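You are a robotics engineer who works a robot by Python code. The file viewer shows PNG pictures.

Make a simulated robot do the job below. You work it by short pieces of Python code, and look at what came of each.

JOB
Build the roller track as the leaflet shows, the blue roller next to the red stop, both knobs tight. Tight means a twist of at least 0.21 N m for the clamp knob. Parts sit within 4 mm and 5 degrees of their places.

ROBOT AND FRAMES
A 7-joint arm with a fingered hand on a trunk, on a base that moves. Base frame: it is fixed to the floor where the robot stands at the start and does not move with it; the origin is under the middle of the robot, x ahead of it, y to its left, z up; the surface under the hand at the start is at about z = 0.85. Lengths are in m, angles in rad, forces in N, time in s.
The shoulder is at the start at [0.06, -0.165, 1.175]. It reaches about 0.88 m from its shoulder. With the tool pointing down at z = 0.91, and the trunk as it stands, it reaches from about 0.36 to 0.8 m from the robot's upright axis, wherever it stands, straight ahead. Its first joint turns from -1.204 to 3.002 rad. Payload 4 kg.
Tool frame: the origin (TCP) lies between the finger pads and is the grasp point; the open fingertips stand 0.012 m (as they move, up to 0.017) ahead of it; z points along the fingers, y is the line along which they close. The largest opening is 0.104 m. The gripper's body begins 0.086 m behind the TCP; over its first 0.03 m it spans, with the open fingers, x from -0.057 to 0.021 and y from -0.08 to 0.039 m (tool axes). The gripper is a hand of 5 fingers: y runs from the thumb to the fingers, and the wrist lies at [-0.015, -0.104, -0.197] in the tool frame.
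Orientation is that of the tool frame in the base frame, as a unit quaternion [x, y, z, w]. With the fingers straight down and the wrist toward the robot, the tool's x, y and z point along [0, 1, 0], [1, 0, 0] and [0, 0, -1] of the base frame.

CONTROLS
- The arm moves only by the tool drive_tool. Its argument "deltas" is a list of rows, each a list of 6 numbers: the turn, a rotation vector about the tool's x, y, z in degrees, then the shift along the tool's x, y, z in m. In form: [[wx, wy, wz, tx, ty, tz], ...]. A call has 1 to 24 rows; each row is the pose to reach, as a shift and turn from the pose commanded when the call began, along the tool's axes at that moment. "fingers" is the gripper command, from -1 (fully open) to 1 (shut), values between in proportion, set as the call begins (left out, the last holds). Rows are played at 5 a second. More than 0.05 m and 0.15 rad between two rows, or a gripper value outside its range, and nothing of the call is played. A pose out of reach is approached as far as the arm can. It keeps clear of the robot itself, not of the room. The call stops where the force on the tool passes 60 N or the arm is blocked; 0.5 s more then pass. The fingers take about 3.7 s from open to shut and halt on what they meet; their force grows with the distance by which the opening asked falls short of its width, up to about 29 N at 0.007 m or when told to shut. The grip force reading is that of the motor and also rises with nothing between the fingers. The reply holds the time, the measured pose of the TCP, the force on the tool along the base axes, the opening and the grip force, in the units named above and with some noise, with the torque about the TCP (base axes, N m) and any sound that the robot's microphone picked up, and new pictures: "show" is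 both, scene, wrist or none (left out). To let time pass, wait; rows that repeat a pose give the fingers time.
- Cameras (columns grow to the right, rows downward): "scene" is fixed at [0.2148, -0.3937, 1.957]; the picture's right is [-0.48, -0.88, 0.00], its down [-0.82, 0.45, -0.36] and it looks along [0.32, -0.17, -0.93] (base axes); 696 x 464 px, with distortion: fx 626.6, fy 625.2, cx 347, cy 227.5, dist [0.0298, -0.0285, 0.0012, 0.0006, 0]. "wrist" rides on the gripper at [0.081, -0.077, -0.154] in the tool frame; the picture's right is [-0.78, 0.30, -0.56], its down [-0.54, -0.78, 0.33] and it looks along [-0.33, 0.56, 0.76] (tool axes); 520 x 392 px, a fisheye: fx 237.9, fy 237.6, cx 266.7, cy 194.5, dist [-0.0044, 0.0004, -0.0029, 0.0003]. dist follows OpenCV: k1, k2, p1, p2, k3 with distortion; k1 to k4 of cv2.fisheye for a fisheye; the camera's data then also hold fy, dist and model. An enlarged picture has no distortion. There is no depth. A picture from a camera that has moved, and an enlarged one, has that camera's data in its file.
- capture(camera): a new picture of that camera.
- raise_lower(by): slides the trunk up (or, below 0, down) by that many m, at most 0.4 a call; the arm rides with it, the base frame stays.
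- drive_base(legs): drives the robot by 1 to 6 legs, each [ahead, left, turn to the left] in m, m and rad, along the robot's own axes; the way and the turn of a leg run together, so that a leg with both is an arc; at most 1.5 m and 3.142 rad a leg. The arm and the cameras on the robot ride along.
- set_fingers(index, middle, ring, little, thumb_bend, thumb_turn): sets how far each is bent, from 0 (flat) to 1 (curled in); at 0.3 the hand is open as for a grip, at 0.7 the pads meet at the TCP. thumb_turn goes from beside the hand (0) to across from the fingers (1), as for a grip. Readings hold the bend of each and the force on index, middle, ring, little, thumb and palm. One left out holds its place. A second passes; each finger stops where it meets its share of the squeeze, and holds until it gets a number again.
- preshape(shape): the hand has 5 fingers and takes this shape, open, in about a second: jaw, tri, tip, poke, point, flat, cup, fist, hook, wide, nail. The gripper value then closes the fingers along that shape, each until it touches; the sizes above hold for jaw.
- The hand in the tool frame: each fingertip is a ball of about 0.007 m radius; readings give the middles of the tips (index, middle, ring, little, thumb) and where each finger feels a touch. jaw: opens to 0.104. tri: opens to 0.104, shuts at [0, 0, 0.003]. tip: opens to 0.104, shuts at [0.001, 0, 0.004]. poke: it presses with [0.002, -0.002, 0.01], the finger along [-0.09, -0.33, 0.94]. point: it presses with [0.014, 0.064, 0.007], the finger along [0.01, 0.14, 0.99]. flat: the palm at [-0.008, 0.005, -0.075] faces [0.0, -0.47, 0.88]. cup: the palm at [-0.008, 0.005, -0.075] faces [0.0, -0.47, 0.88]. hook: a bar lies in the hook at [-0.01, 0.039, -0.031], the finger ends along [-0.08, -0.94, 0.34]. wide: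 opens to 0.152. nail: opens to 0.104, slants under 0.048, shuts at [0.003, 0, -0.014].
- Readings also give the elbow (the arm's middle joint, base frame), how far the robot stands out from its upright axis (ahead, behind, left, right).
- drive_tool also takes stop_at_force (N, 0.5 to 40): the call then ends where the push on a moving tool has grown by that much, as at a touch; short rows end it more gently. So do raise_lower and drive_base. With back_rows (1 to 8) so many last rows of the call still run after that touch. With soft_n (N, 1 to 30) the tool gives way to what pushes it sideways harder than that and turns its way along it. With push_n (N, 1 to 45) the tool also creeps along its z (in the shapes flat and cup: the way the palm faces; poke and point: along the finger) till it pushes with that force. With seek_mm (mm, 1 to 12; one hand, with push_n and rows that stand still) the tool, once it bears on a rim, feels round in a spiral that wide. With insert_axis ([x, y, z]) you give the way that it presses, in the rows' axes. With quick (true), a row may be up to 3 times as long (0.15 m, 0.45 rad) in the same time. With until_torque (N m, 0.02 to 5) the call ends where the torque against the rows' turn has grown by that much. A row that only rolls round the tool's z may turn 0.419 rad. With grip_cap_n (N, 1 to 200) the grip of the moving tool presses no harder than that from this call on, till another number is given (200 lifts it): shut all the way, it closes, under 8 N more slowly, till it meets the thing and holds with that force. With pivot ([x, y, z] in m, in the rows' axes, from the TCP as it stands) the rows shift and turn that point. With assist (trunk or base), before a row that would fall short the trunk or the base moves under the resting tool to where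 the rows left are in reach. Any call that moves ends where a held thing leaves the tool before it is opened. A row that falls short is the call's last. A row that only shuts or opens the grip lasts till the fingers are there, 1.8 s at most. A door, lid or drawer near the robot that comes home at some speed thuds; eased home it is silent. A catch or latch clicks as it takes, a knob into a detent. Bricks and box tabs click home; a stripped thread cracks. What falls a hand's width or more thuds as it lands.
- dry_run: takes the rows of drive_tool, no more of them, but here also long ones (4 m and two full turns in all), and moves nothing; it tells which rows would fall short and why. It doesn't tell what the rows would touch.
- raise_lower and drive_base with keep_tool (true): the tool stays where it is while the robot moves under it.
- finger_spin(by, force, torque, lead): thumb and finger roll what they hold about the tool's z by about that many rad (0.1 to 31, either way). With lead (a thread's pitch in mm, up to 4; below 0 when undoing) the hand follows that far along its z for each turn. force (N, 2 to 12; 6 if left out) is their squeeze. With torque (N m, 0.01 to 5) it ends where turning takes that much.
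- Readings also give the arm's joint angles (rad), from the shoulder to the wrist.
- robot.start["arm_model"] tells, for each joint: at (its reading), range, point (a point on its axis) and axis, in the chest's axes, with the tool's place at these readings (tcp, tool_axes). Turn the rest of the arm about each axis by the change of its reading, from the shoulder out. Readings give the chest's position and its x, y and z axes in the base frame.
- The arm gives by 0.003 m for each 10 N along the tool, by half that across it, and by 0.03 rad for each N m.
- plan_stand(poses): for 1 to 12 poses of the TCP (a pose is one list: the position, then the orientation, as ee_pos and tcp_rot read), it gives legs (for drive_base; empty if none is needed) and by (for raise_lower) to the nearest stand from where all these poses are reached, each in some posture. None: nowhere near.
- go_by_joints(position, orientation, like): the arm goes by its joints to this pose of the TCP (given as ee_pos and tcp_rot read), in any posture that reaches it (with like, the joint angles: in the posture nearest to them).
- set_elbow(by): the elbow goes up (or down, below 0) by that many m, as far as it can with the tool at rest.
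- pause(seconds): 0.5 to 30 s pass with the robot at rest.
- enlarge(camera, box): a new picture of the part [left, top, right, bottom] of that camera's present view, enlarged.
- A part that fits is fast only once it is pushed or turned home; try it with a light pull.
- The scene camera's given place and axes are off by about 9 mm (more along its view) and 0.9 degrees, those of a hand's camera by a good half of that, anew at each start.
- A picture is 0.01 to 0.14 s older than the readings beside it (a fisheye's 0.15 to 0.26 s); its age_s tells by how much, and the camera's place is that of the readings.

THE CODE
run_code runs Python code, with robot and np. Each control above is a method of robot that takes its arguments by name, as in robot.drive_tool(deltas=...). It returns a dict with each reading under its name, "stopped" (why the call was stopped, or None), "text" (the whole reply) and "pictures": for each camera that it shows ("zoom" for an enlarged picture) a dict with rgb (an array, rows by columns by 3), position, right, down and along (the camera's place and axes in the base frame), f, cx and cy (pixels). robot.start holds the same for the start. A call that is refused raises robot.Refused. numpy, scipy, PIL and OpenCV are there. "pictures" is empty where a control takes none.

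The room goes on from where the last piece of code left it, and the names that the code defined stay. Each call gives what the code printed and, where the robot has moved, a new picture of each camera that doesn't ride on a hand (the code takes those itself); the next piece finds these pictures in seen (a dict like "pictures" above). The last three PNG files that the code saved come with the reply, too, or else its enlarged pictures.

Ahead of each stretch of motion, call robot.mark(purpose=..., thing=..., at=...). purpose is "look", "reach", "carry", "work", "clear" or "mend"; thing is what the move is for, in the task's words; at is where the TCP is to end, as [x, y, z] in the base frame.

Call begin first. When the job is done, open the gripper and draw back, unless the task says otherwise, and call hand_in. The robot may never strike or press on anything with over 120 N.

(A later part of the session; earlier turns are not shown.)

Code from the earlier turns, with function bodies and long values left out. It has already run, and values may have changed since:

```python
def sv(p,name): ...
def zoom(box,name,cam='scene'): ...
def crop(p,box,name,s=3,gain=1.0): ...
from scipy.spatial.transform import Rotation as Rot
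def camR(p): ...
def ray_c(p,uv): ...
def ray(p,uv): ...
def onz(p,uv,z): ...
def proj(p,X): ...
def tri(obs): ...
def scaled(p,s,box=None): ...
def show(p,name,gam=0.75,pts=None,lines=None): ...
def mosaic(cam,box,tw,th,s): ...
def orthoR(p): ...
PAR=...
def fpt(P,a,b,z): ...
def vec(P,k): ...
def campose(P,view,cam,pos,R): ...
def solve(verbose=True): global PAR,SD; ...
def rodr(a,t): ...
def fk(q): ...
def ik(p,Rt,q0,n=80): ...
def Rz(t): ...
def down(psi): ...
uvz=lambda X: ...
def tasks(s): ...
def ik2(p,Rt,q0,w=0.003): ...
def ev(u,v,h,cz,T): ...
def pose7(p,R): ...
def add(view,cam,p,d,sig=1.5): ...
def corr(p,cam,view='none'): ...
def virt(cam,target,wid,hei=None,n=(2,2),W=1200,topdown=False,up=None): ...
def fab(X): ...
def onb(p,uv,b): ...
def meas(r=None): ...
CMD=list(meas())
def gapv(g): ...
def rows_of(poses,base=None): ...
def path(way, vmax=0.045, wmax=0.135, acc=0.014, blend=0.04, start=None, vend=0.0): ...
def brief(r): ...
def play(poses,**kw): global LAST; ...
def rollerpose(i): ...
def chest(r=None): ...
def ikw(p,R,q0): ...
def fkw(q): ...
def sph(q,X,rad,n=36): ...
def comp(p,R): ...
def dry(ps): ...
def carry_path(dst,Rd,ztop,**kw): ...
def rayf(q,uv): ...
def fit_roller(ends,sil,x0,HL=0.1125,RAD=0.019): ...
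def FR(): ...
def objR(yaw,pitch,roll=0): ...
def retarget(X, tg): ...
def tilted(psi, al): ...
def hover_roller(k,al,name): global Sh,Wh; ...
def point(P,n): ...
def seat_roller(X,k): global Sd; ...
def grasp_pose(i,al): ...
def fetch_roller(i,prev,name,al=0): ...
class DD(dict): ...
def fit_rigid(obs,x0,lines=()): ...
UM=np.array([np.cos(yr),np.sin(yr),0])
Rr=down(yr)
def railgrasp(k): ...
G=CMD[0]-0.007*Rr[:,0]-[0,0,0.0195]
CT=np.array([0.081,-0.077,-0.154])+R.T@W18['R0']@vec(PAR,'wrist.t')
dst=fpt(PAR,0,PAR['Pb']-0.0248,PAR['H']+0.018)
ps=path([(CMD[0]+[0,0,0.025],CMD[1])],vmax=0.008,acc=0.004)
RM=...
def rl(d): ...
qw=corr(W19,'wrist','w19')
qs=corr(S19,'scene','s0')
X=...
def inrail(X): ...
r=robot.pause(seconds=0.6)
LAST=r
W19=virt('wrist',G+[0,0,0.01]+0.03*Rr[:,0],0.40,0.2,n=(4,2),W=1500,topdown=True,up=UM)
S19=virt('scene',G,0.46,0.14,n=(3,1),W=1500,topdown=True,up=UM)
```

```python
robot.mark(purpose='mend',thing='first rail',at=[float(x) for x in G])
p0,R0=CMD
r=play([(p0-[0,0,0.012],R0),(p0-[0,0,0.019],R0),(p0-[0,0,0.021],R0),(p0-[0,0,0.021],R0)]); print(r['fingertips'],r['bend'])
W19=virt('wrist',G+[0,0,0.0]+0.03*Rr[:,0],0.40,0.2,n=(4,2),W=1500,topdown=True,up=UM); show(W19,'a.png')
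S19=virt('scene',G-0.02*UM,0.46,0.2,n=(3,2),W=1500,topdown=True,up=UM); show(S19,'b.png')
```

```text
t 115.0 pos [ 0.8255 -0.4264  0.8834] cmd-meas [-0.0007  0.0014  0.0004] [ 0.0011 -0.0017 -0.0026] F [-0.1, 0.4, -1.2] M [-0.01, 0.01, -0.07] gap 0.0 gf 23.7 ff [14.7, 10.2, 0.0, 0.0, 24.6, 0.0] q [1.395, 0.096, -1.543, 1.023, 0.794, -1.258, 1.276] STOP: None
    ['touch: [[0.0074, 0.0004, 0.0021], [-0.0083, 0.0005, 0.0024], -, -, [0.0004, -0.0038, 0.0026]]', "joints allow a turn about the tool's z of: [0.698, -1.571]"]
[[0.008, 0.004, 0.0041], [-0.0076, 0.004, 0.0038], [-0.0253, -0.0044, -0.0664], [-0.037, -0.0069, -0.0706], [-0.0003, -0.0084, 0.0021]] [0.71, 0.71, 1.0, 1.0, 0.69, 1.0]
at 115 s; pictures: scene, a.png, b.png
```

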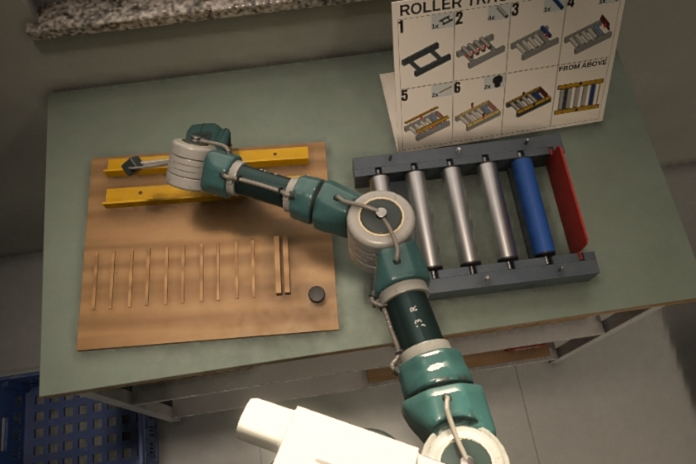

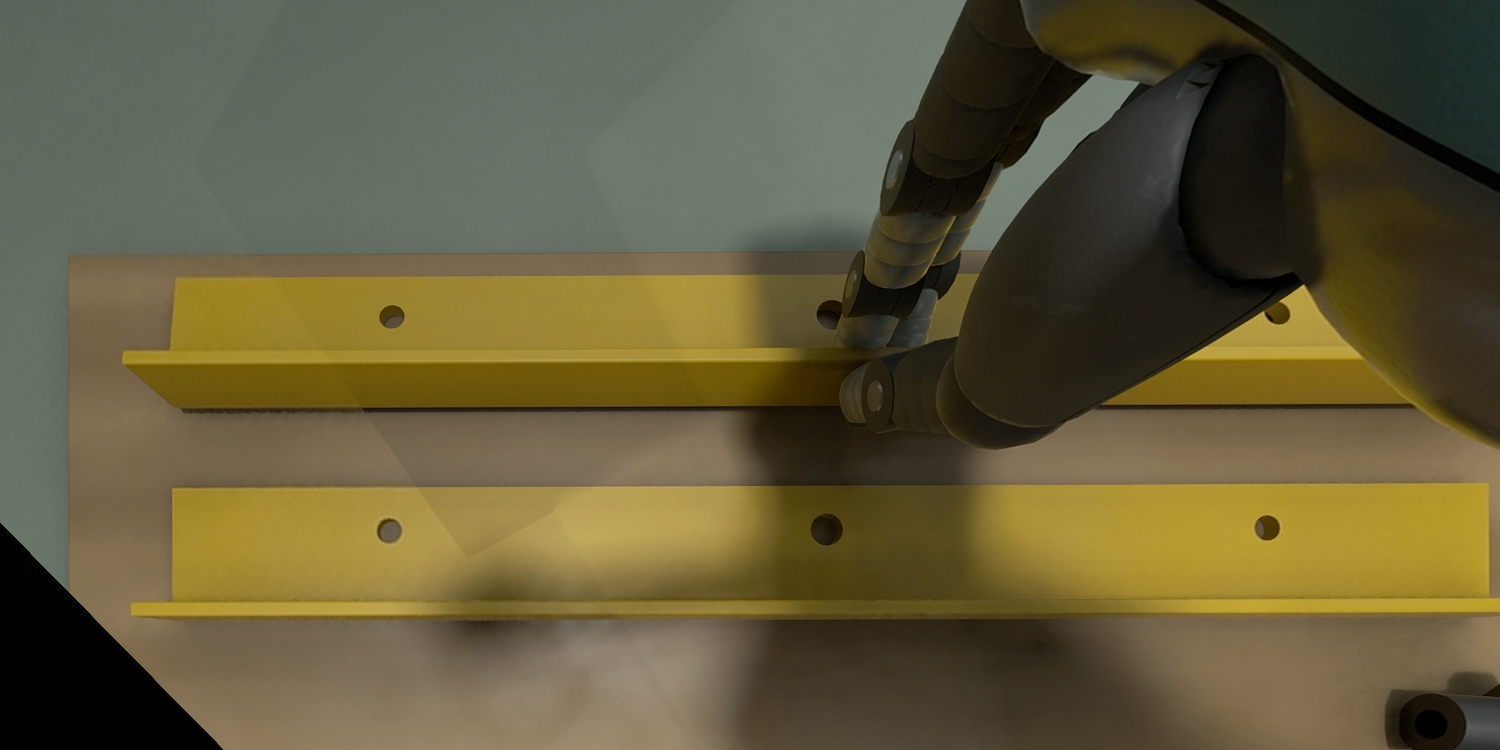

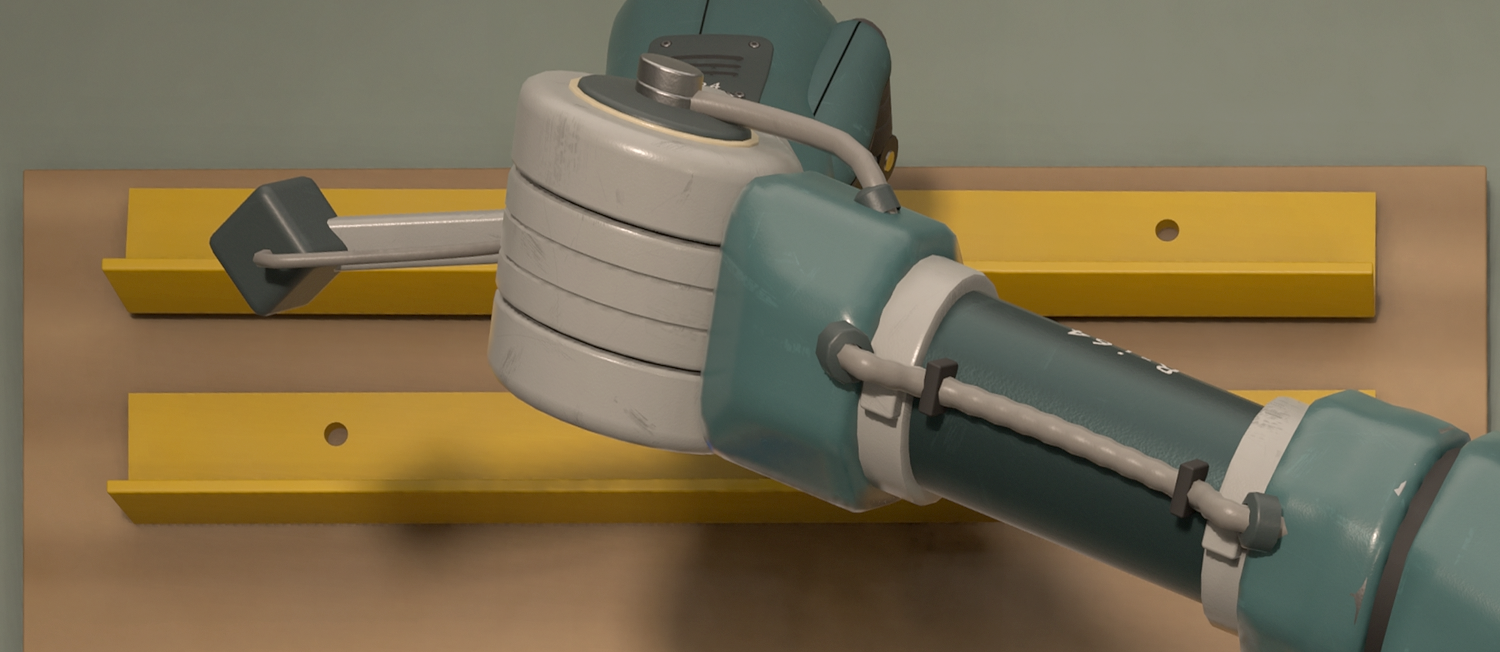

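```python
def fingers(**kw):
    global LAST
    r=robot.set_fingers(**kw); LAST=r; brief(r); print('   bend',r['bend'],'tips',r['fingertips']); return r
r=play([(G+[0,0,0.001],CMD[1])])
r=play([tuple(CMD)],fingers=gapv(0.022)); print(r['fingertips'])
r=play(path([(G+[0,0,0.016],CMD[1])],vmax=0.01,acc=0.008))
r=fingers(ring=0.61)
```

```text
t 115.7 pos [ 0.8247 -0.4257  0.8801] cmd-meas [0.0001 0.0007 0.0007] [ 0.0017  0.0011 -0.0026] F [-1.3, 0.4, -0.5] M [0.03, -0.02, 0.03] gap 0.0 gf 24.7 ff [8.1, 12.5, 0.1, 0.1, 21.5, 0.0] q [1.391, 0.096, -1.545, 1.021, 0.791, -1.253, 1.278] STOP: None
    ['touch: [[0.0102, 0.0002, 0.0045], [-0.0098, 0.0005, 0.0039], -, -, [0.0, -0.0036, 0.0032]]', "joints allow a turn about the tool's z of: [0.698, -1.571]"]
t 117.3 pos [ 0.8249 -0.4258  0.8809] cmd-meas [-0.0001  0.0008 -0.0001] [ 0.0011 -0.0017 -0.0026] F [0.8, 0.5, 0.0] M [-0.02, -0.04, 0.05] gap 0.0222 gf 0.1 ff [0.1, 0.0, 0.1, 0.0, 0.1, 0.0] q [1.389, 0.094, -1.545, 1.019, 0.791, -1.253, 1.279] STOP: None
    ['mean force: [-0.26, 0.27, -0.24]', "joints allow a turn about the tool's z of: [0.698, -1.571]"]
[[0.0088, 0.0177, 0.0042], [-0.0086, 0.0174, 0.0041], [-0.0254, -0.0073, -0.056], [-0.0366, -0.0084, -0.0616], [-0.0013, -0.0209, 0.0031]]
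t 118.5 pos [ 0.8251 -0.4266  0.8976] cmd-meas [-0.0003  0.0016 -0.0018] [ 0.0011 -0.0017 -0.0026] F [-0.2, 0.1, 0.1] M [0.01, 0.02, -0.01] gap 0.0222 gf 0.1 ff [0.0, 0.0, 0.0, 0.0, 0.0, 0.1] q [1.41, 0.098, -1.527, 1.031, 0.801, -1.279, 1.265] STOP: None
    ["joints allow a turn about the tool's z of: [0.698, -1.571]"]
t 119.8 pos [ 0.8251 -0.4264  0.8973] cmd-meas [-0.0003  0.0014 -0.0015] [ 0.0011 -0.0017 -0.0026] F [0.0, -0.8, 0.3] M [0.0, -0.01, 0.01] gap 0.0237 gf 0.1 ff [0.0, 0.1, 0.0, 0.0, 0.1, 0.0] q [1.408, 0.098, -1.527, 1.031, 0.801, -1.279, 1.265] STOP: None
    ['mean force: [0.1, -0.12, 0.03]']
   bend [0.61, 0.62, 0.8, 0.96, 0.61, 1.0] tips [[0.0088, 0.0177, 0.0042], [-0.0086, 0.0174, 0.0041], [-0.0268, 0.0018, -0.0304], [-0.0366, -0.0084, -0.0616], [-0.0013, -0.0209, 0.0031]]
at 120 s; pictures: scene
```

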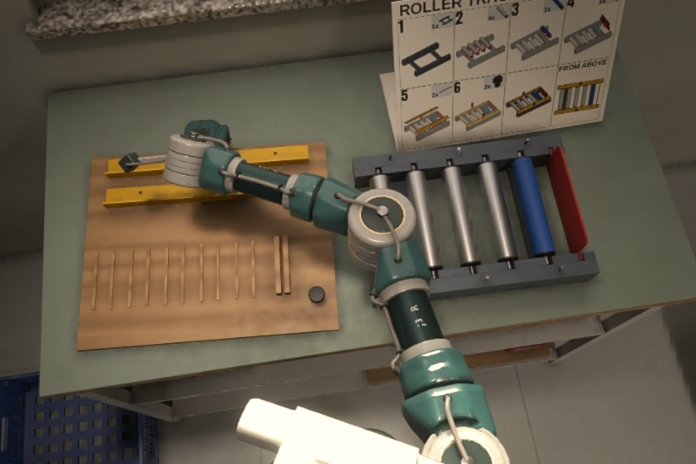

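```python
r=robot.pause(seconds=0.5); LAST=r; brief(r); print(r['bend'],r['fingertips'])
W20=virt('wrist',G,0.3,0.2,n=(3,2),W=1400,topdown=True,up=UM); show(W20,'a.png',0.6)
```

```text
t 120.3 pos [ 0.8251 -0.4264  0.8974] cmd-meas [-0.0003  0.0014 -0.0016] [ 0.0011 -0.0017 -0.0026] F [0.5, -0.5, -1.4] M [0.02, 0.0, -0.02] gap 0.0237 gf 0.1 ff [0.0, 0.0, 0.0, 0.0, 0.0, 0.0] q [1.408, 0.098, -1.527, 1.031, 0.801, -1.279, 1.265] STOP: None
    ['mean force: [-0.02, 0.44, 0.03]']
[0.61, 0.62, 0.78, 0.96, 0.61, 1.0] [[0.0088, 0.0177, 0.0042], [-0.0086, 0.0174, 0.0041], [-0.0253, 0.0036, -0.0231], [-0.0366, -0.0084, -0.0616], [-0.0013, -0.0209, 0.0031]]
at 120 s; pictures: scene, a.png
```

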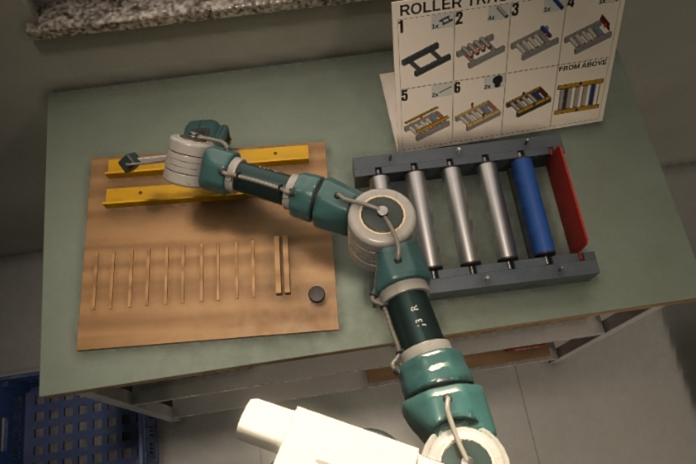

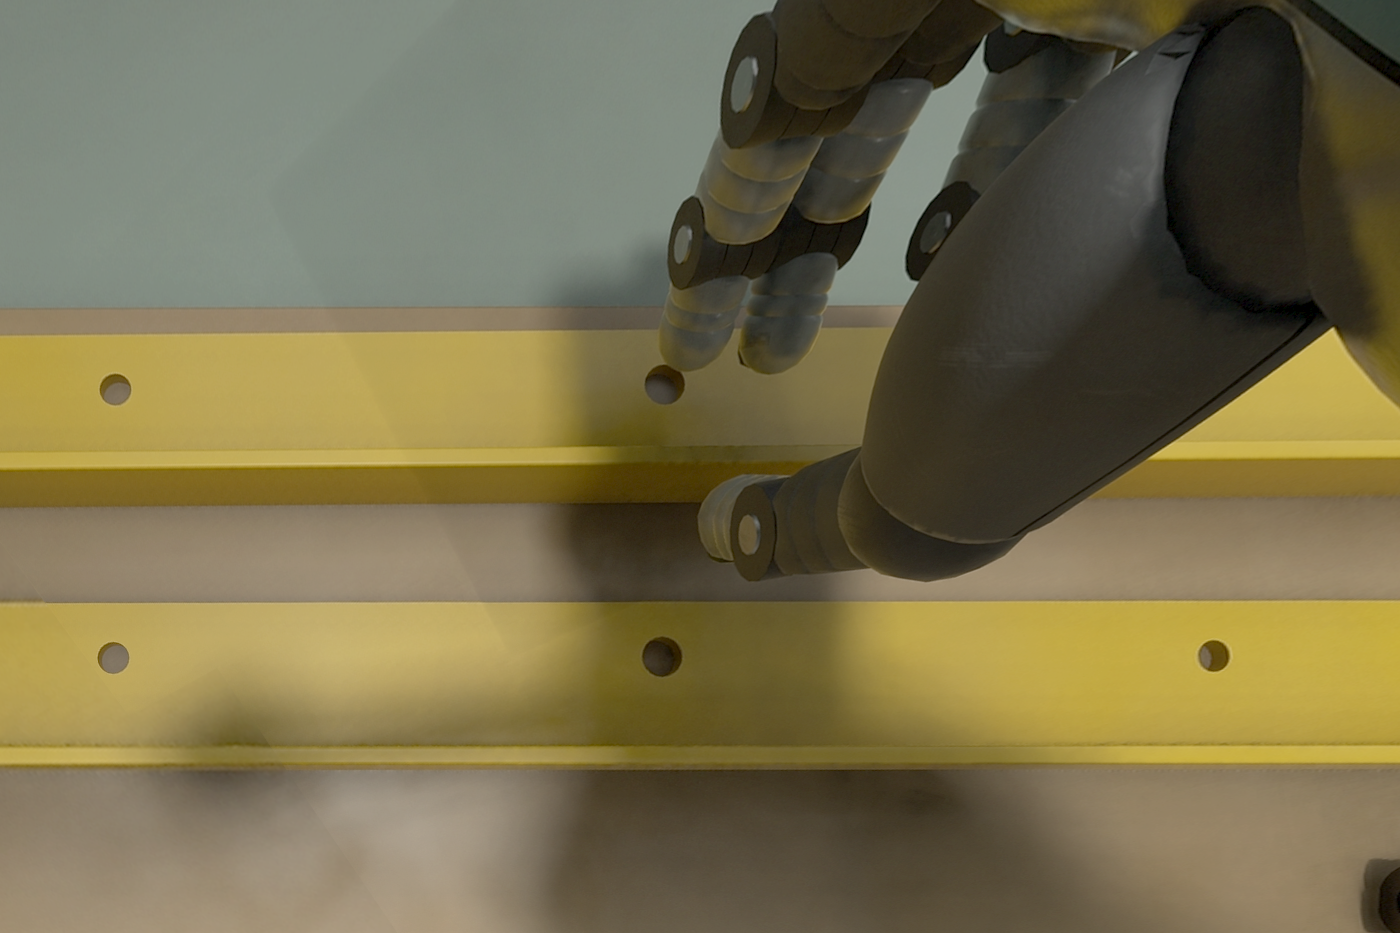

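```python
r=fingers(ring=0.61)
```

```text
t 121.6 pos [ 0.8251 -0.4265  0.8973] cmd-meas [-0.0003  0.0015 -0.0015] [ 0.0011 -0.0017 -0.0026] F [-0.5, -0.5, -0.2] M [0.02, -0.01, -0.02] gap 0.0237 gf 0.2 ff [0.0, 0.0, 0.0, 0.0, 0.1, 0.1] q [1.408, 0.098, -1.527, 1.031, 0.801, -1.279, 1.265] STOP: None
    ['mean force: [-0.14, -0.01, -0.3]']
   bend [0.61, 0.62, 0.71, 0.96, 0.61, 1.0] tips [[0.0088, 0.0177, 0.0042], [-0.0086, 0.0174, 0.0041], [-0.0266, 0.0109, -0.0067], [-0.0366, -0.0084, -0.0616], [-0.0013, -0.0209, 0.0031]]
at 122 s; pictures: scene
```

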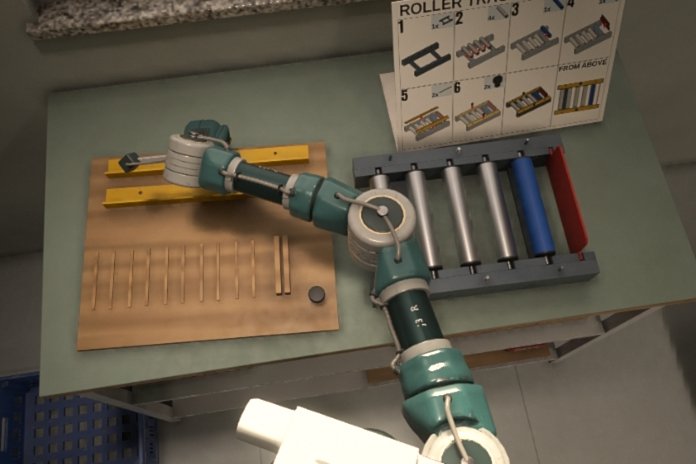

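```python
r=robot.preshape(shape='jaw'); LAST=r; brief(r); print(r['fingertips'])
Rj=Rr@rodr([0,1,0],0.08); print('ring side z',(Rj@np.array([-0.028,0,0]))[2])
r=play([(CMD[0],Rr@rodr([0,1,0],0.08*k/12)) for k in range(1,13)],fingers=gapv(0.024)); print(r['fingertips'])
if r['finger_gap']<0.04:
    r=play(path([(G+0.001*Rr[:,0]-[0,0,0.0005],Rj)],vmax=0.006,acc=0.004),stop_at_force=4); print(r['fingertips'])
    if not r['stopped']:
        r=play([tuple(CMD)]*3,fingers=1,grip_cap_n=18); print(r['fingertips'],r['bend'])
W20=virt('wrist',G,0.3,0.2,n=(3,2),W=1400,topdown=True,up=UM); show(W20,'a.png',0.6)
```

```text
t 122.5 pos [ 0.8251 -0.4264  0.8973] cmd-meas [-0.0003  0.0014 -0.0015] [ 0.0011 -0.0017 -0.0026] F [-1.4, 0.8, 0.1] M [0.04, -0.02, 0.05] gap 0.0969 gf 0.1 ff [0.1, 0.1, 0.0, 0.0, 0.0, 0.0] q [1.408, 0.098, -1.527, 1.031, 0.801, -1.279, 1.265] STOP: None
[[0.0064, 0.0574, 0.003], [-0.0114, 0.0568, 0.0042], [-0.028, 0.0532, 0.0012], [-0.0433, 0.0492, -0.0156], [-0.0009, -0.0578, 0.0025]]
ring side z -0.0022376114311368355
t 125.4 pos [ 0.8263 -0.4266  0.8971] cmd-meas [-0.0015  0.0016 -0.0013] [-0.0004 -0.004  -0.0026] F [-1.0, 0.2, -1.5] M [0.01, 0.01, 0.04] gap 0.0237 gf 0.0 ff [0.0, 0.0, 0.1, 0.0, 0.0, 0.1] q [1.4, 0.152, -1.522, 1.093, 0.817, -1.216, 1.306] STOP: None
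    ["joints allow a turn about the tool's z of: [0.873, -1.571]"]
[[0.0065, 0.0193, 0.0046], [-0.0111, 0.0187, 0.0036], [-0.0282, 0.0182, 0.0006], [-0.0417, 0.0221, -0.012], [0.0004, -0.0197, 0.003]]
t 126.7 pos [ 0.8254 -0.4243  0.8801] cmd-meas [-0.0002  0.0002 -0.0008] [-0.0004 -0.004  -0.0026] F [0.1, 0.0, 0.4] M [-0.03, -0.02, -0.03] gap 0.0237 gf 0.1 ff [0.0, 0.0, 0.1, 0.0, 0.1, 0.1] q [1.374, 0.145, -1.529, 1.077, 0.796, -1.196, 1.314] STOP: None
    ["joints allow a turn about the tool's z of: [0.873, -1.571]"]
[[0.0065, 0.0193, 0.0046], [-0.0111, 0.0187, 0.0036], [-0.0282, 0.0182, 0.0006], [-0.0417, 0.0221, -0.012], [0.0004, -0.0197, 0.003]]
t 128.4 pos [ 0.8253 -0.4241  0.88  ] cmd-meas [-0.0001 -0.     -0.0007] [ 0.0013 -0.0028 -0.0053] F [-1.0, 0.5, 0.2] M [-0.07, 0.05, 0.12] gap 0.0 gf 18.1 ff [7.8, 4.8, 3.6, 0.5, 17.1, 0.0] q [1.374, 0.145, -1.529, 1.079, 0.796, -1.196, 1.311] STOP: None
    ['mean force: [-0.24, -0.06, 0.24]', 'touch: [[0.0065, 0.0013, 0.0047], [-0.0097, 0.0023, 0.0036], [-0.0267, 0.001, 0.0006], [-0.0429, 0.0011, -0.0074], [0.0003, -0.0024, 0.0036]]', "joints allow a turn about the tool's z of: [0.873, -1.571]"]
[[0.0065, 0.005, 0.004], [-0.0106, 0.0071, 0.0043], [-0.0278, 0.006, 0.001], [-0.0432, 0.0041, -0.0125], [-0.0001, -0.0073, 0.0035]] [0.7, 0.7, 0.7, 0.71, 0.7, 1.0]
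at 128 s; pictures: scene, a.png
```

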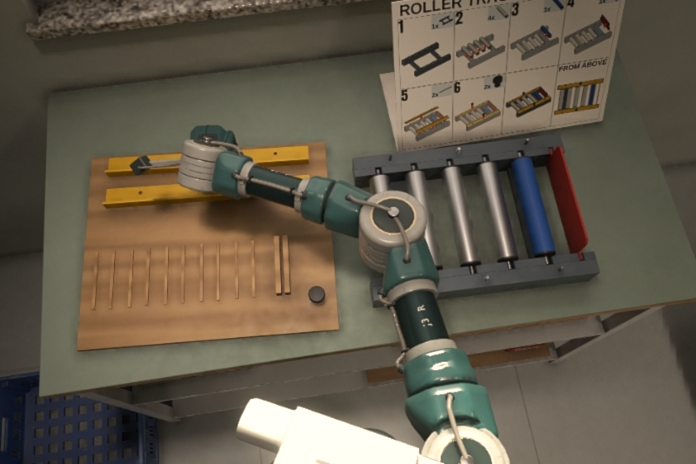

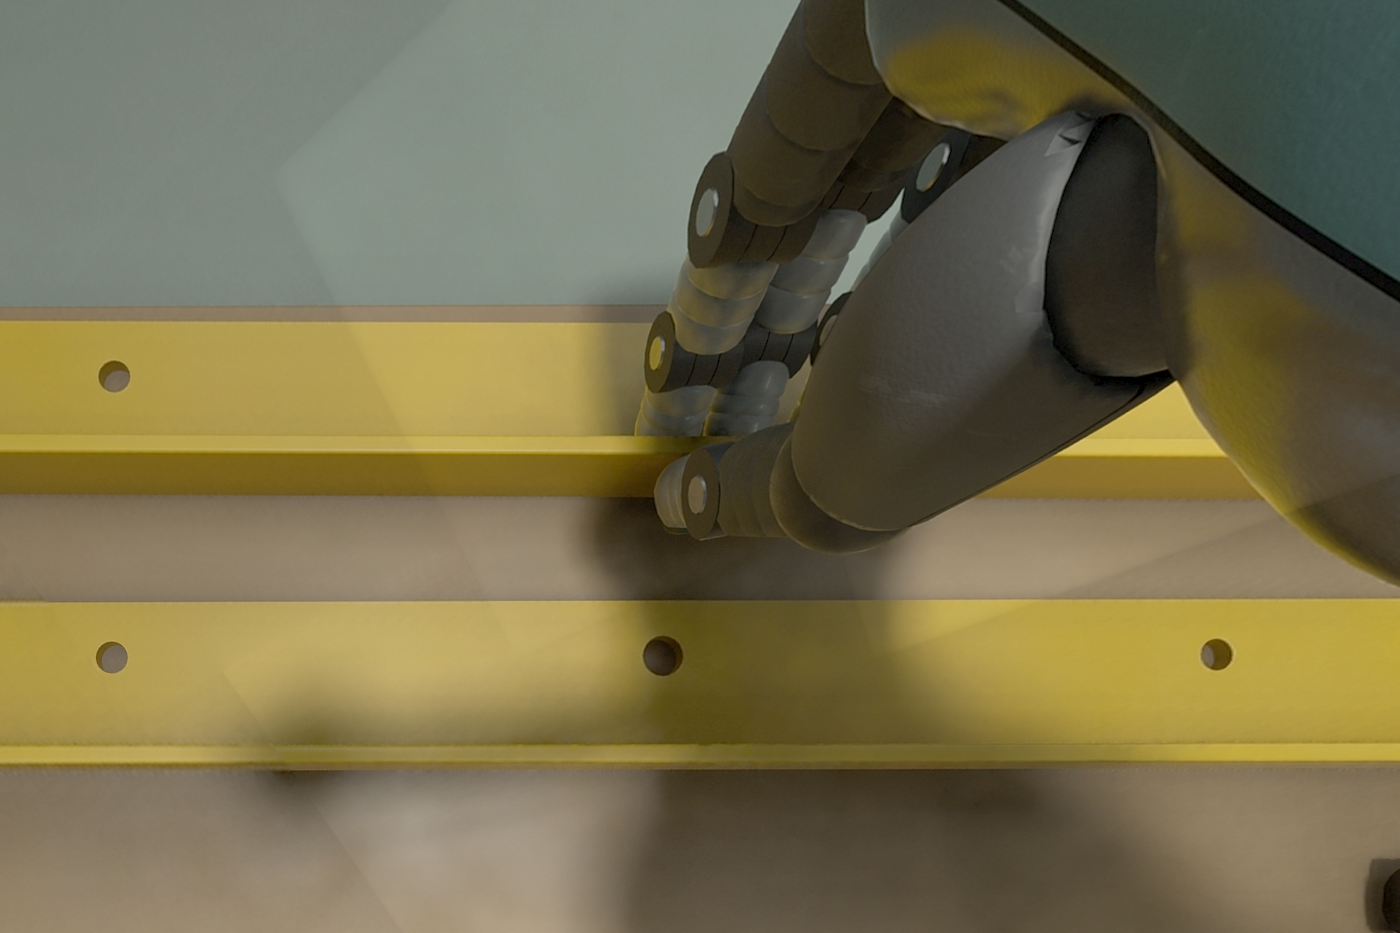

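```python
robot.mark(purpose='carry',thing='first rail',at=[float(x) for x in dst])
p0,R0=CMD
r=play([(p0+[0,0,z],R0) for z in(0.001,0.002,0.0035,0.005,0.007,0.009,0.012,0.015,0.016,0.016)]); print(r['fingertips'],r['bend'])
Sa=virt('scene',G-0.02*UM,0.46,0.16,n=(3,1),W=1500,topdown=True,up=UM); show(Sa,'a.png')
r=robot.pause(seconds=0.6); LAST=r; brief(r); print(r['fingertips'])
Sb=virt('scene',G-0.02*UM,0.46,0.16,n=(3,1),W=1500,topdown=True,up=UM); show(Sb,'b.png')
W19=virt('wrist',G+0.03*Rr[:,0],0.40,0.2,n=(4,2),W=1500,topdown=True,up=UM); show(W19,'c.png')
```

```text
t 130.5 pos [ 0.8252 -0.4233  0.894 ] cmd-meas [ 0.     -0.0008  0.0013] [-0.0004 -0.004  -0.0026] F [-0.6, 0.8, -2.2] M [0.01, 0.02, 0.0] gap 0.0 gf 18.0 ff [10.8, 4.1, 1.8, 0.1, 16.4, 0.1] q [1.393, 0.147, -1.513, 1.089, 0.806, -1.22, 1.306] STOP: None
    ['touch: [[0.0063, 0.0034, 0.0042], [-0.0106, 0.0007, 0.0029], [-0.0258, -0.0011, -0.0011], -, [-0.0001, -0.0004, 0.0026]]', "joints allow a turn about the tool's z of: [0.873, -1.571]"]
[[0.0067, 0.008, 0.0038], [-0.011, 0.0063, 0.0041], [-0.0272, 0.004, -0.0004], [-0.0432, 0.0041, -0.0125], [0.0016, -0.0057, 0.0026]] [0.68, 0.7, 0.71, 0.71, 0.71, 1.0]
t 131.1 pos [ 0.8252 -0.4232  0.8938] cmd-meas [ 0.     -0.0009  0.0015] [-0.0004 -0.004  -0.0026] F [1.1, -0.1, -3.1] M [0.0, 0.04, -0.03] gap 0.0 gf 17.3 ff [11.1, 4.1, 1.8, 0.0, 16.5, 0.0] q [1.391, 0.147, -1.513, 1.089, 0.806, -1.22, 1.306] STOP: None
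    ['mean force: [0.21, -0.19, -2.59]', 'touch: [[0.007, 0.0037, 0.0038], [-0.0104, 0.0019, 0.0032], [-0.0261, -0.0008, -0.001], -, [0.0001, -0.0012, 0.0024]]']
[[0.0067, 0.008, 0.0038], [-0.011, 0.0063, 0.0041], [-0.0272, 0.004, -0.0004], [-0.0432, 0.0041, -0.0125], [0.0016, -0.0057, 0.0026]]
at 131 s; pictures: scene, a.png, b.png, c.png
```

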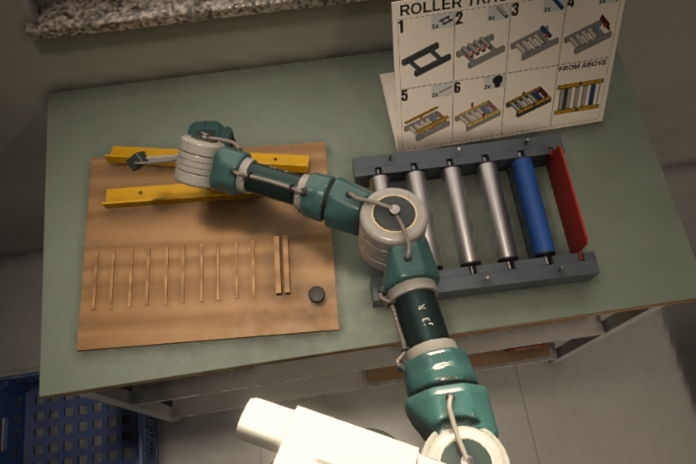

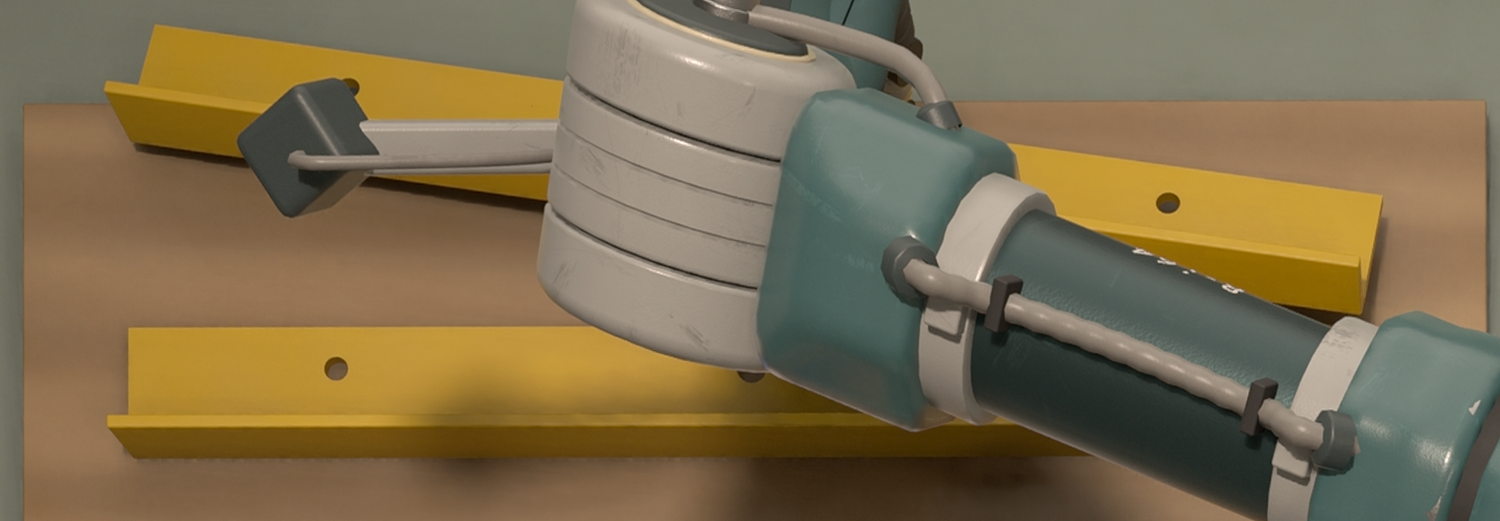

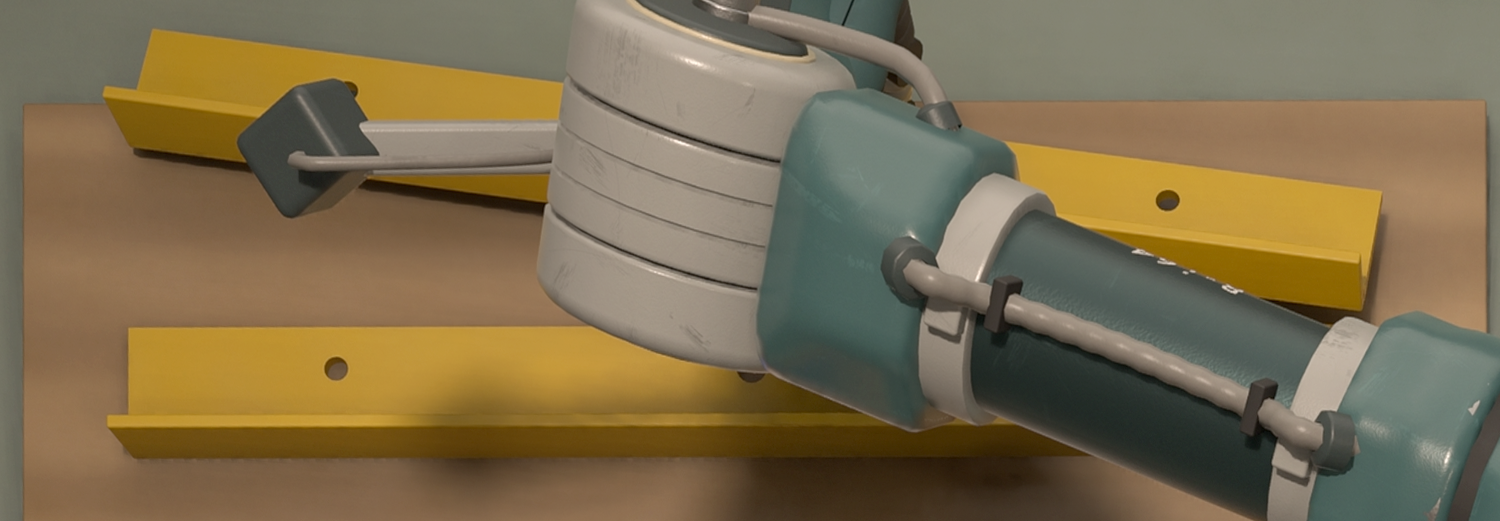

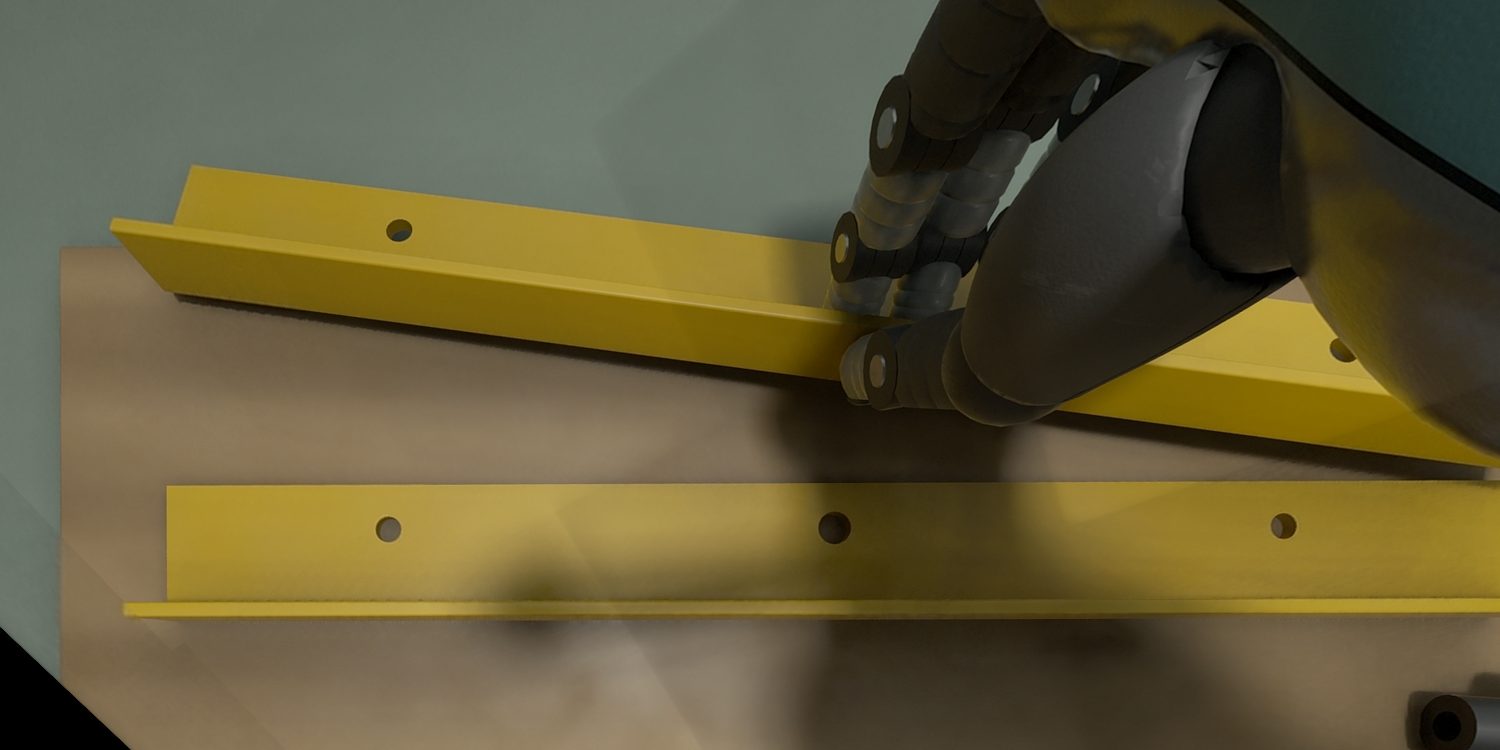

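```python
add('w21','wrist',W19,{'h_Al':(388.5,529),'h_Ac':(834.5,527.5),'h_Ar':(1283,525.5),'h_Aol':(167,486),'e_Al':(123,617),'m_tl':(60,247)},2)
solve(False); qw=corr(W19,'wrist','w21'); qs=corr(Sb,'scene','s0')
X=fit_rigid([(qw,rl(dict(hl=(399,230),ol=(192,165),el=(110,231),ml=(165,291)))),(qs,rl(dict(hr=(1168,200.5),ol=(153,29),el=(103,98),ml=(131,148),er=(1358,265),mr=(1362,310),**{'or':(1382,191)})))],fab(point(PAR,'h_Bc'))+[0,0,0.02])
inrail(X)
ZR=PAR['H']+0.004
Ph=retarget(X,(0,PAR['Pb']+0.010,ZR+0.030)); p0,R0=CMD
ps=path([(p0+[0,0,Ph[0][2]-p0[2]+0.012],R0),Ph],vmax=0.034,acc=0.007,blend=0.035); print(len(ps))
if dry(ps) and np.abs(X[3:]).max()<0.35:
    r=play(ps); r=robot.pause(seconds=0.5); LAST=r; brief(r); print(r['fingertips'])
    Wh=virt('wrist',fpt(PAR,0,0.1,0.06),0.46,0.2,n=(4,2),W=1500,topdown=True); show(Wh,'a.png')
    Sh=virt('scene',fpt(PAR,0,0.12,0.06),0.46,0.14,n=(4,1),W=1500,topdown=True); show(Sh,'b.png')
```

```text
rms 0.4513188679951555 bad []
pose a,b,z,yaw,pitch(about a),roll(about b) [-0.4739  0.1981  0.0201 -0.2094 -0.1752 -0.0363] res [0.  0.  0.2 0.2 0.1 0.  0.1 0.3 0.2 0.3 0. ]
tips in rail frame [array([-0.0054, -0.0196,  0.013 ]), array([ 0.0122, -0.0182,  0.011 ]), array([ 0.0019, -0.0322,  0.0114])] rail rot in tool [-0.1676 -0.1    -0.1654]
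21
every row is in reach
t 135.8 pos [ 0.5902 -0.8502  0.9597] cmd-meas [ 0.0002  0.003  -0.002 ] [ 0.0022 -0.0006  0.007 ] F [0.7, 0.2, -2.7] M [0.02, 0.03, 0.0] gap 0.0 gf 17.5 ff [10.2, 4.4, 1.6, 0.4, 16.7, 0.1] q [1.356, 1.463, -1.438, 1.74, 1.3, -0.691, 0.428] STOP: None
    ['touch: [[0.008, 0.0026, 0.0026], [-0.0107, 0.0009, 0.003], [-0.0276, 0.0004, -0.0004], -, [-0.0005, -0.0024, 0.0045]]', "joints allow a turn about the tool's z of: [2.793, -2.793]"]
t 136.3 pos [ 0.59   -0.8498  0.9578] cmd-meas [ 0.0004  0.0026 -0.0001] [ 0.0022 -0.0006  0.007 ] F [-0.5, 0.2, -2.3] M [0.0, 0.0, -0.01] gap 0.0 gf 18.7 ff [10.5, 4.0, 1.7, 0.3, 16.4, 0.0] q [1.354, 1.463, -1.438, 1.742, 1.297, -0.689, 0.431] STOP: None
    ['mean force: [0.28, -0.07, -2.32]', 'touch: [[0.0081, 0.0028, 0.0029], [-0.011, 0.0011, 0.0022], [-0.027, -0.0006, -0.0006], [-0.0421, -0.0003, -0.0077], [-0.0008, -0.0021, 0.0037]]']
[[0.0071, 0.0074, 0.004], [-0.0118, 0.0063, 0.0028], [-0.0272, 0.006, -0.0007], [-0.0419, 0.0031, -0.0116], [-0.0009, -0.0069, 0.003]]
at 136 s; pictures: scene, a.png, b.png
```

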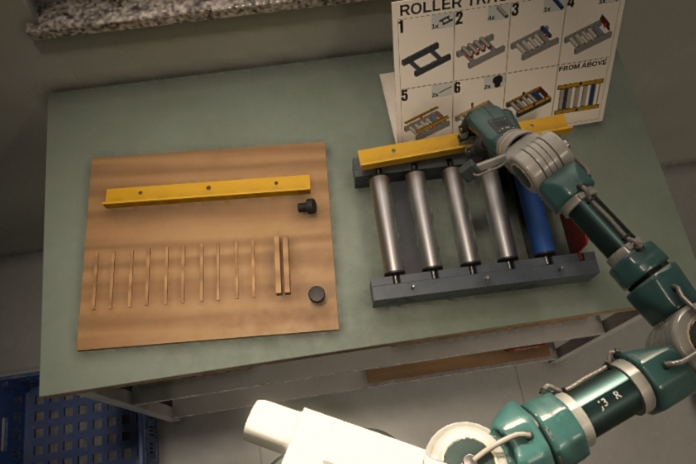

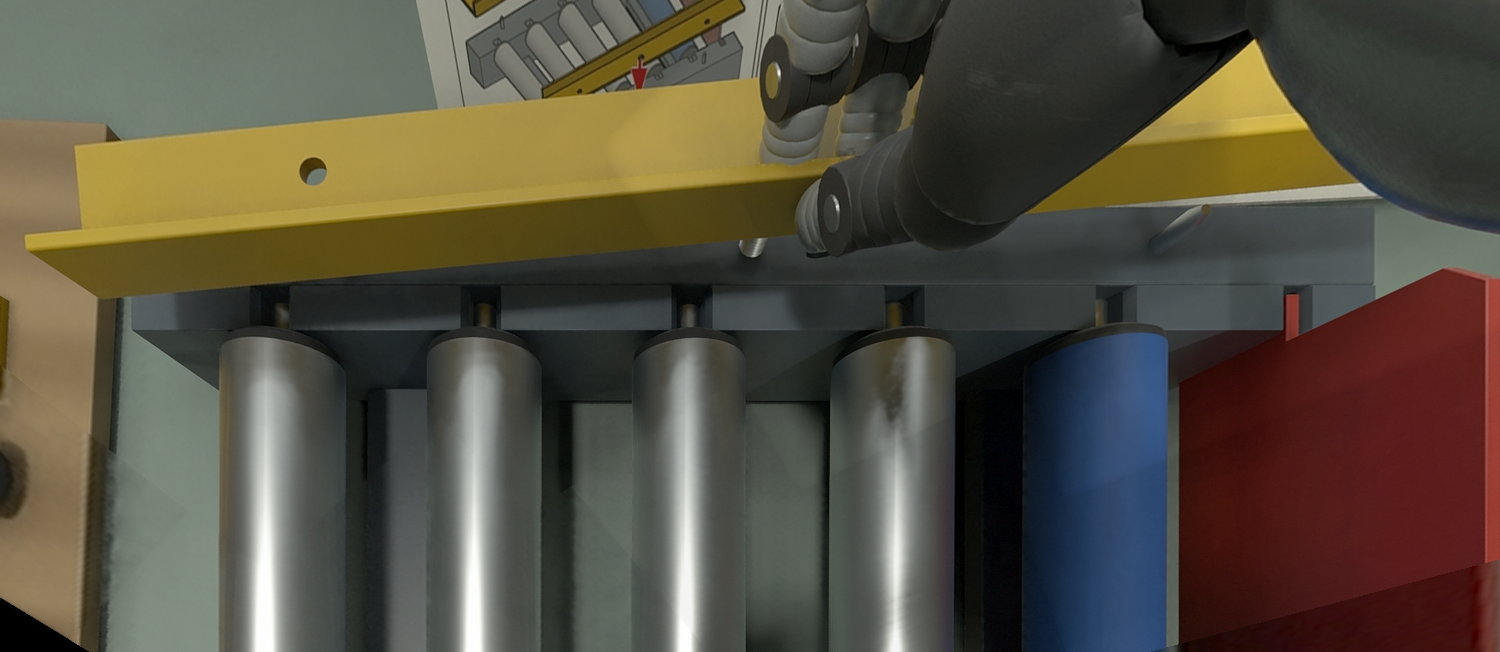

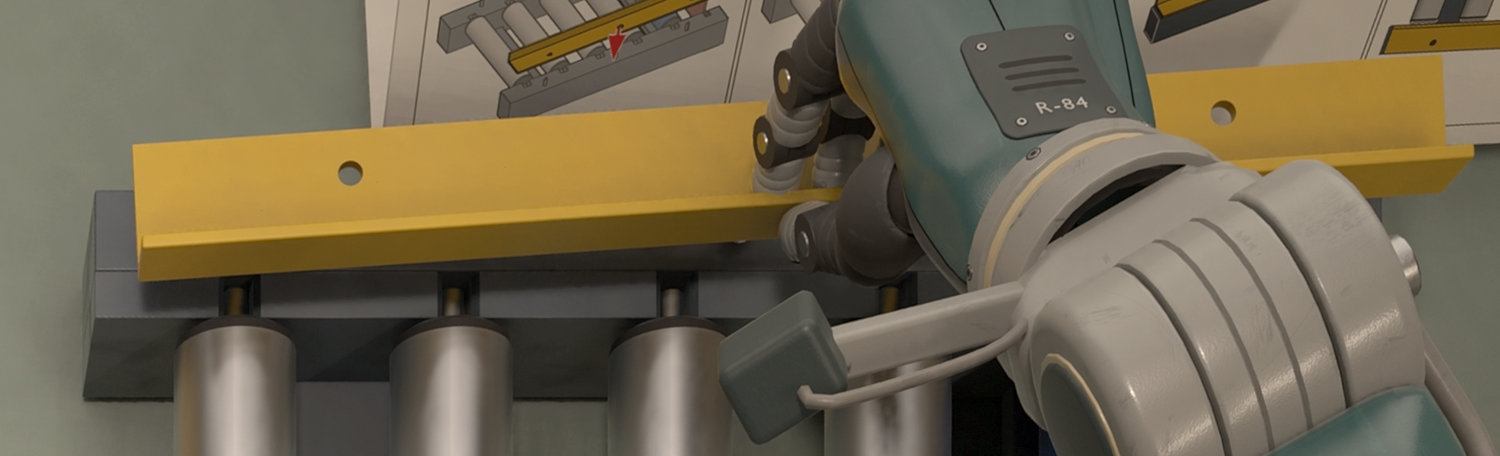

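```python
add('w22','wrist',Wh,{'F_il':(132,330),'F_or':(1374,207),'F_mr':(1374,285),'F_pr':(1206,209),'F_n0rm':(290,285.5),'F_n1lm':(460,285.5),'F_n1rm':(501,285.5),'F_n2lm':(672,285.5),'F_n2rm':(713,285.5),'F_n3lm':(884,285.5),'F_n3rm':(924,285.5),'F_n4rm':(1137,285.5),'F_n5rm':(1312,285.5)},1.5)
solve(False); print(vec(PAR,'w22.t'),vec(PAR,'w22.r')); qw=corr(Wh,'wrist','w22'); qs=corr(Sh,'scene','s0'); print(proj(qs,[point(PAR,n) for n in('F_ol','F_il')]))
X=fit_rigid([(qw,rl(dict(hl=(313,171),ol=(75,146),el=(26,250),ml=(99,298)))),(qs,rl(dict(hl=(350,173),hr=(1223.5,112),ol=(133,145),el=(142,248),ml=(138,281),er=(1474,158),mr=(1443,192),**{'or':(1441,56)})))],[0,0.137,0.087],
  lines=[(qw,RM['el'],(1,0,0),[(1305,127)]),(qw,RM['ml'],(1,0,0),[(1355,182)])])
inrail(X)
Ph=retarget(X,(0,PAR['Pb']+0.001,ZR+0.0215)); ps=path([Ph],vmax=0.004,wmax=0.015,acc=0.0015); print(len(ps))
r=play(ps+ps[-1:]*3); print(r['fingertips'])
def railpics(sb):
    global Wh,Sh
    Wh=virt('wrist',fpt(PAR,0,0.1*sb,0.06),0.46,0.2,n=(4,2),W=1500,topdown=True); show(Wh,'a.png')
    Sh=virt('scene',fpt(PAR,0,0.12*sb,0.06),0.46,0.14,n=(4,1),W=1500,topdown=True); show(Sh,'b.png')
railpics(1)
```

```text
rms 0.44479117974074794 bad []
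[-0.0001 -0.0001  0.0001] [-0.0009  0.0003  0.0001]
[[ 95.4429 191.1168]
 [ 95.423  317.54  ]]
pose a,b,z,yaw,pitch(about a),roll(about b) [ 0.0039  0.1341  0.0906  0.056   0.0063 -0.0359] res [1.  1.6 1.8 1.6 1.2 0.1 1.7 1.2 1.4 1.  0.4 0.9 1.  1.7]
tips in rail frame [array([-0.0062, -0.0165,  0.0117]), array([ 0.0127, -0.0157,  0.0104]), array([ 0.0031, -0.0298,  0.0092])] rail rot in tool [-0.1699 -0.1301 -0.097 ]
7
t 138.4 pos [ 0.5867 -0.8413  0.9474] cmd-meas [ 0.0002  0.0007 -0.0015] [ 0.0045 -0.0005 -0.0046] F [0.6, 0.2, -2.7] M [-0.02, 0.03, -0.05] gap 0.0 gf 17.8 ff [11.4, 3.4, 1.4, 0.2, 16.5, 0.0] q [1.326, 1.471, -1.449, 1.777, 1.222, -0.663, 0.565] STOP: None
    ['mean force: [-0.07, -0.04, -1.99]', 'touch: [[0.0089, 0.0018, 0.0034], [-0.0096, 0.0001, 0.0028], [-0.0261, 0.0, -0.0016], -, [0.0, -0.0033, 0.0041]]', "joints allow a turn about the tool's z of: [2.793, -2.967]"]
[[0.0087, 0.0054, 0.0041], [-0.0104, 0.0064, 0.0037], [-0.028, 0.0045, -0.0013], [-0.0419, 0.0031, -0.0116], [0.0002, -0.0072, 0.0037]]
at 138 s; pictures: scene, a.png, b.png
```

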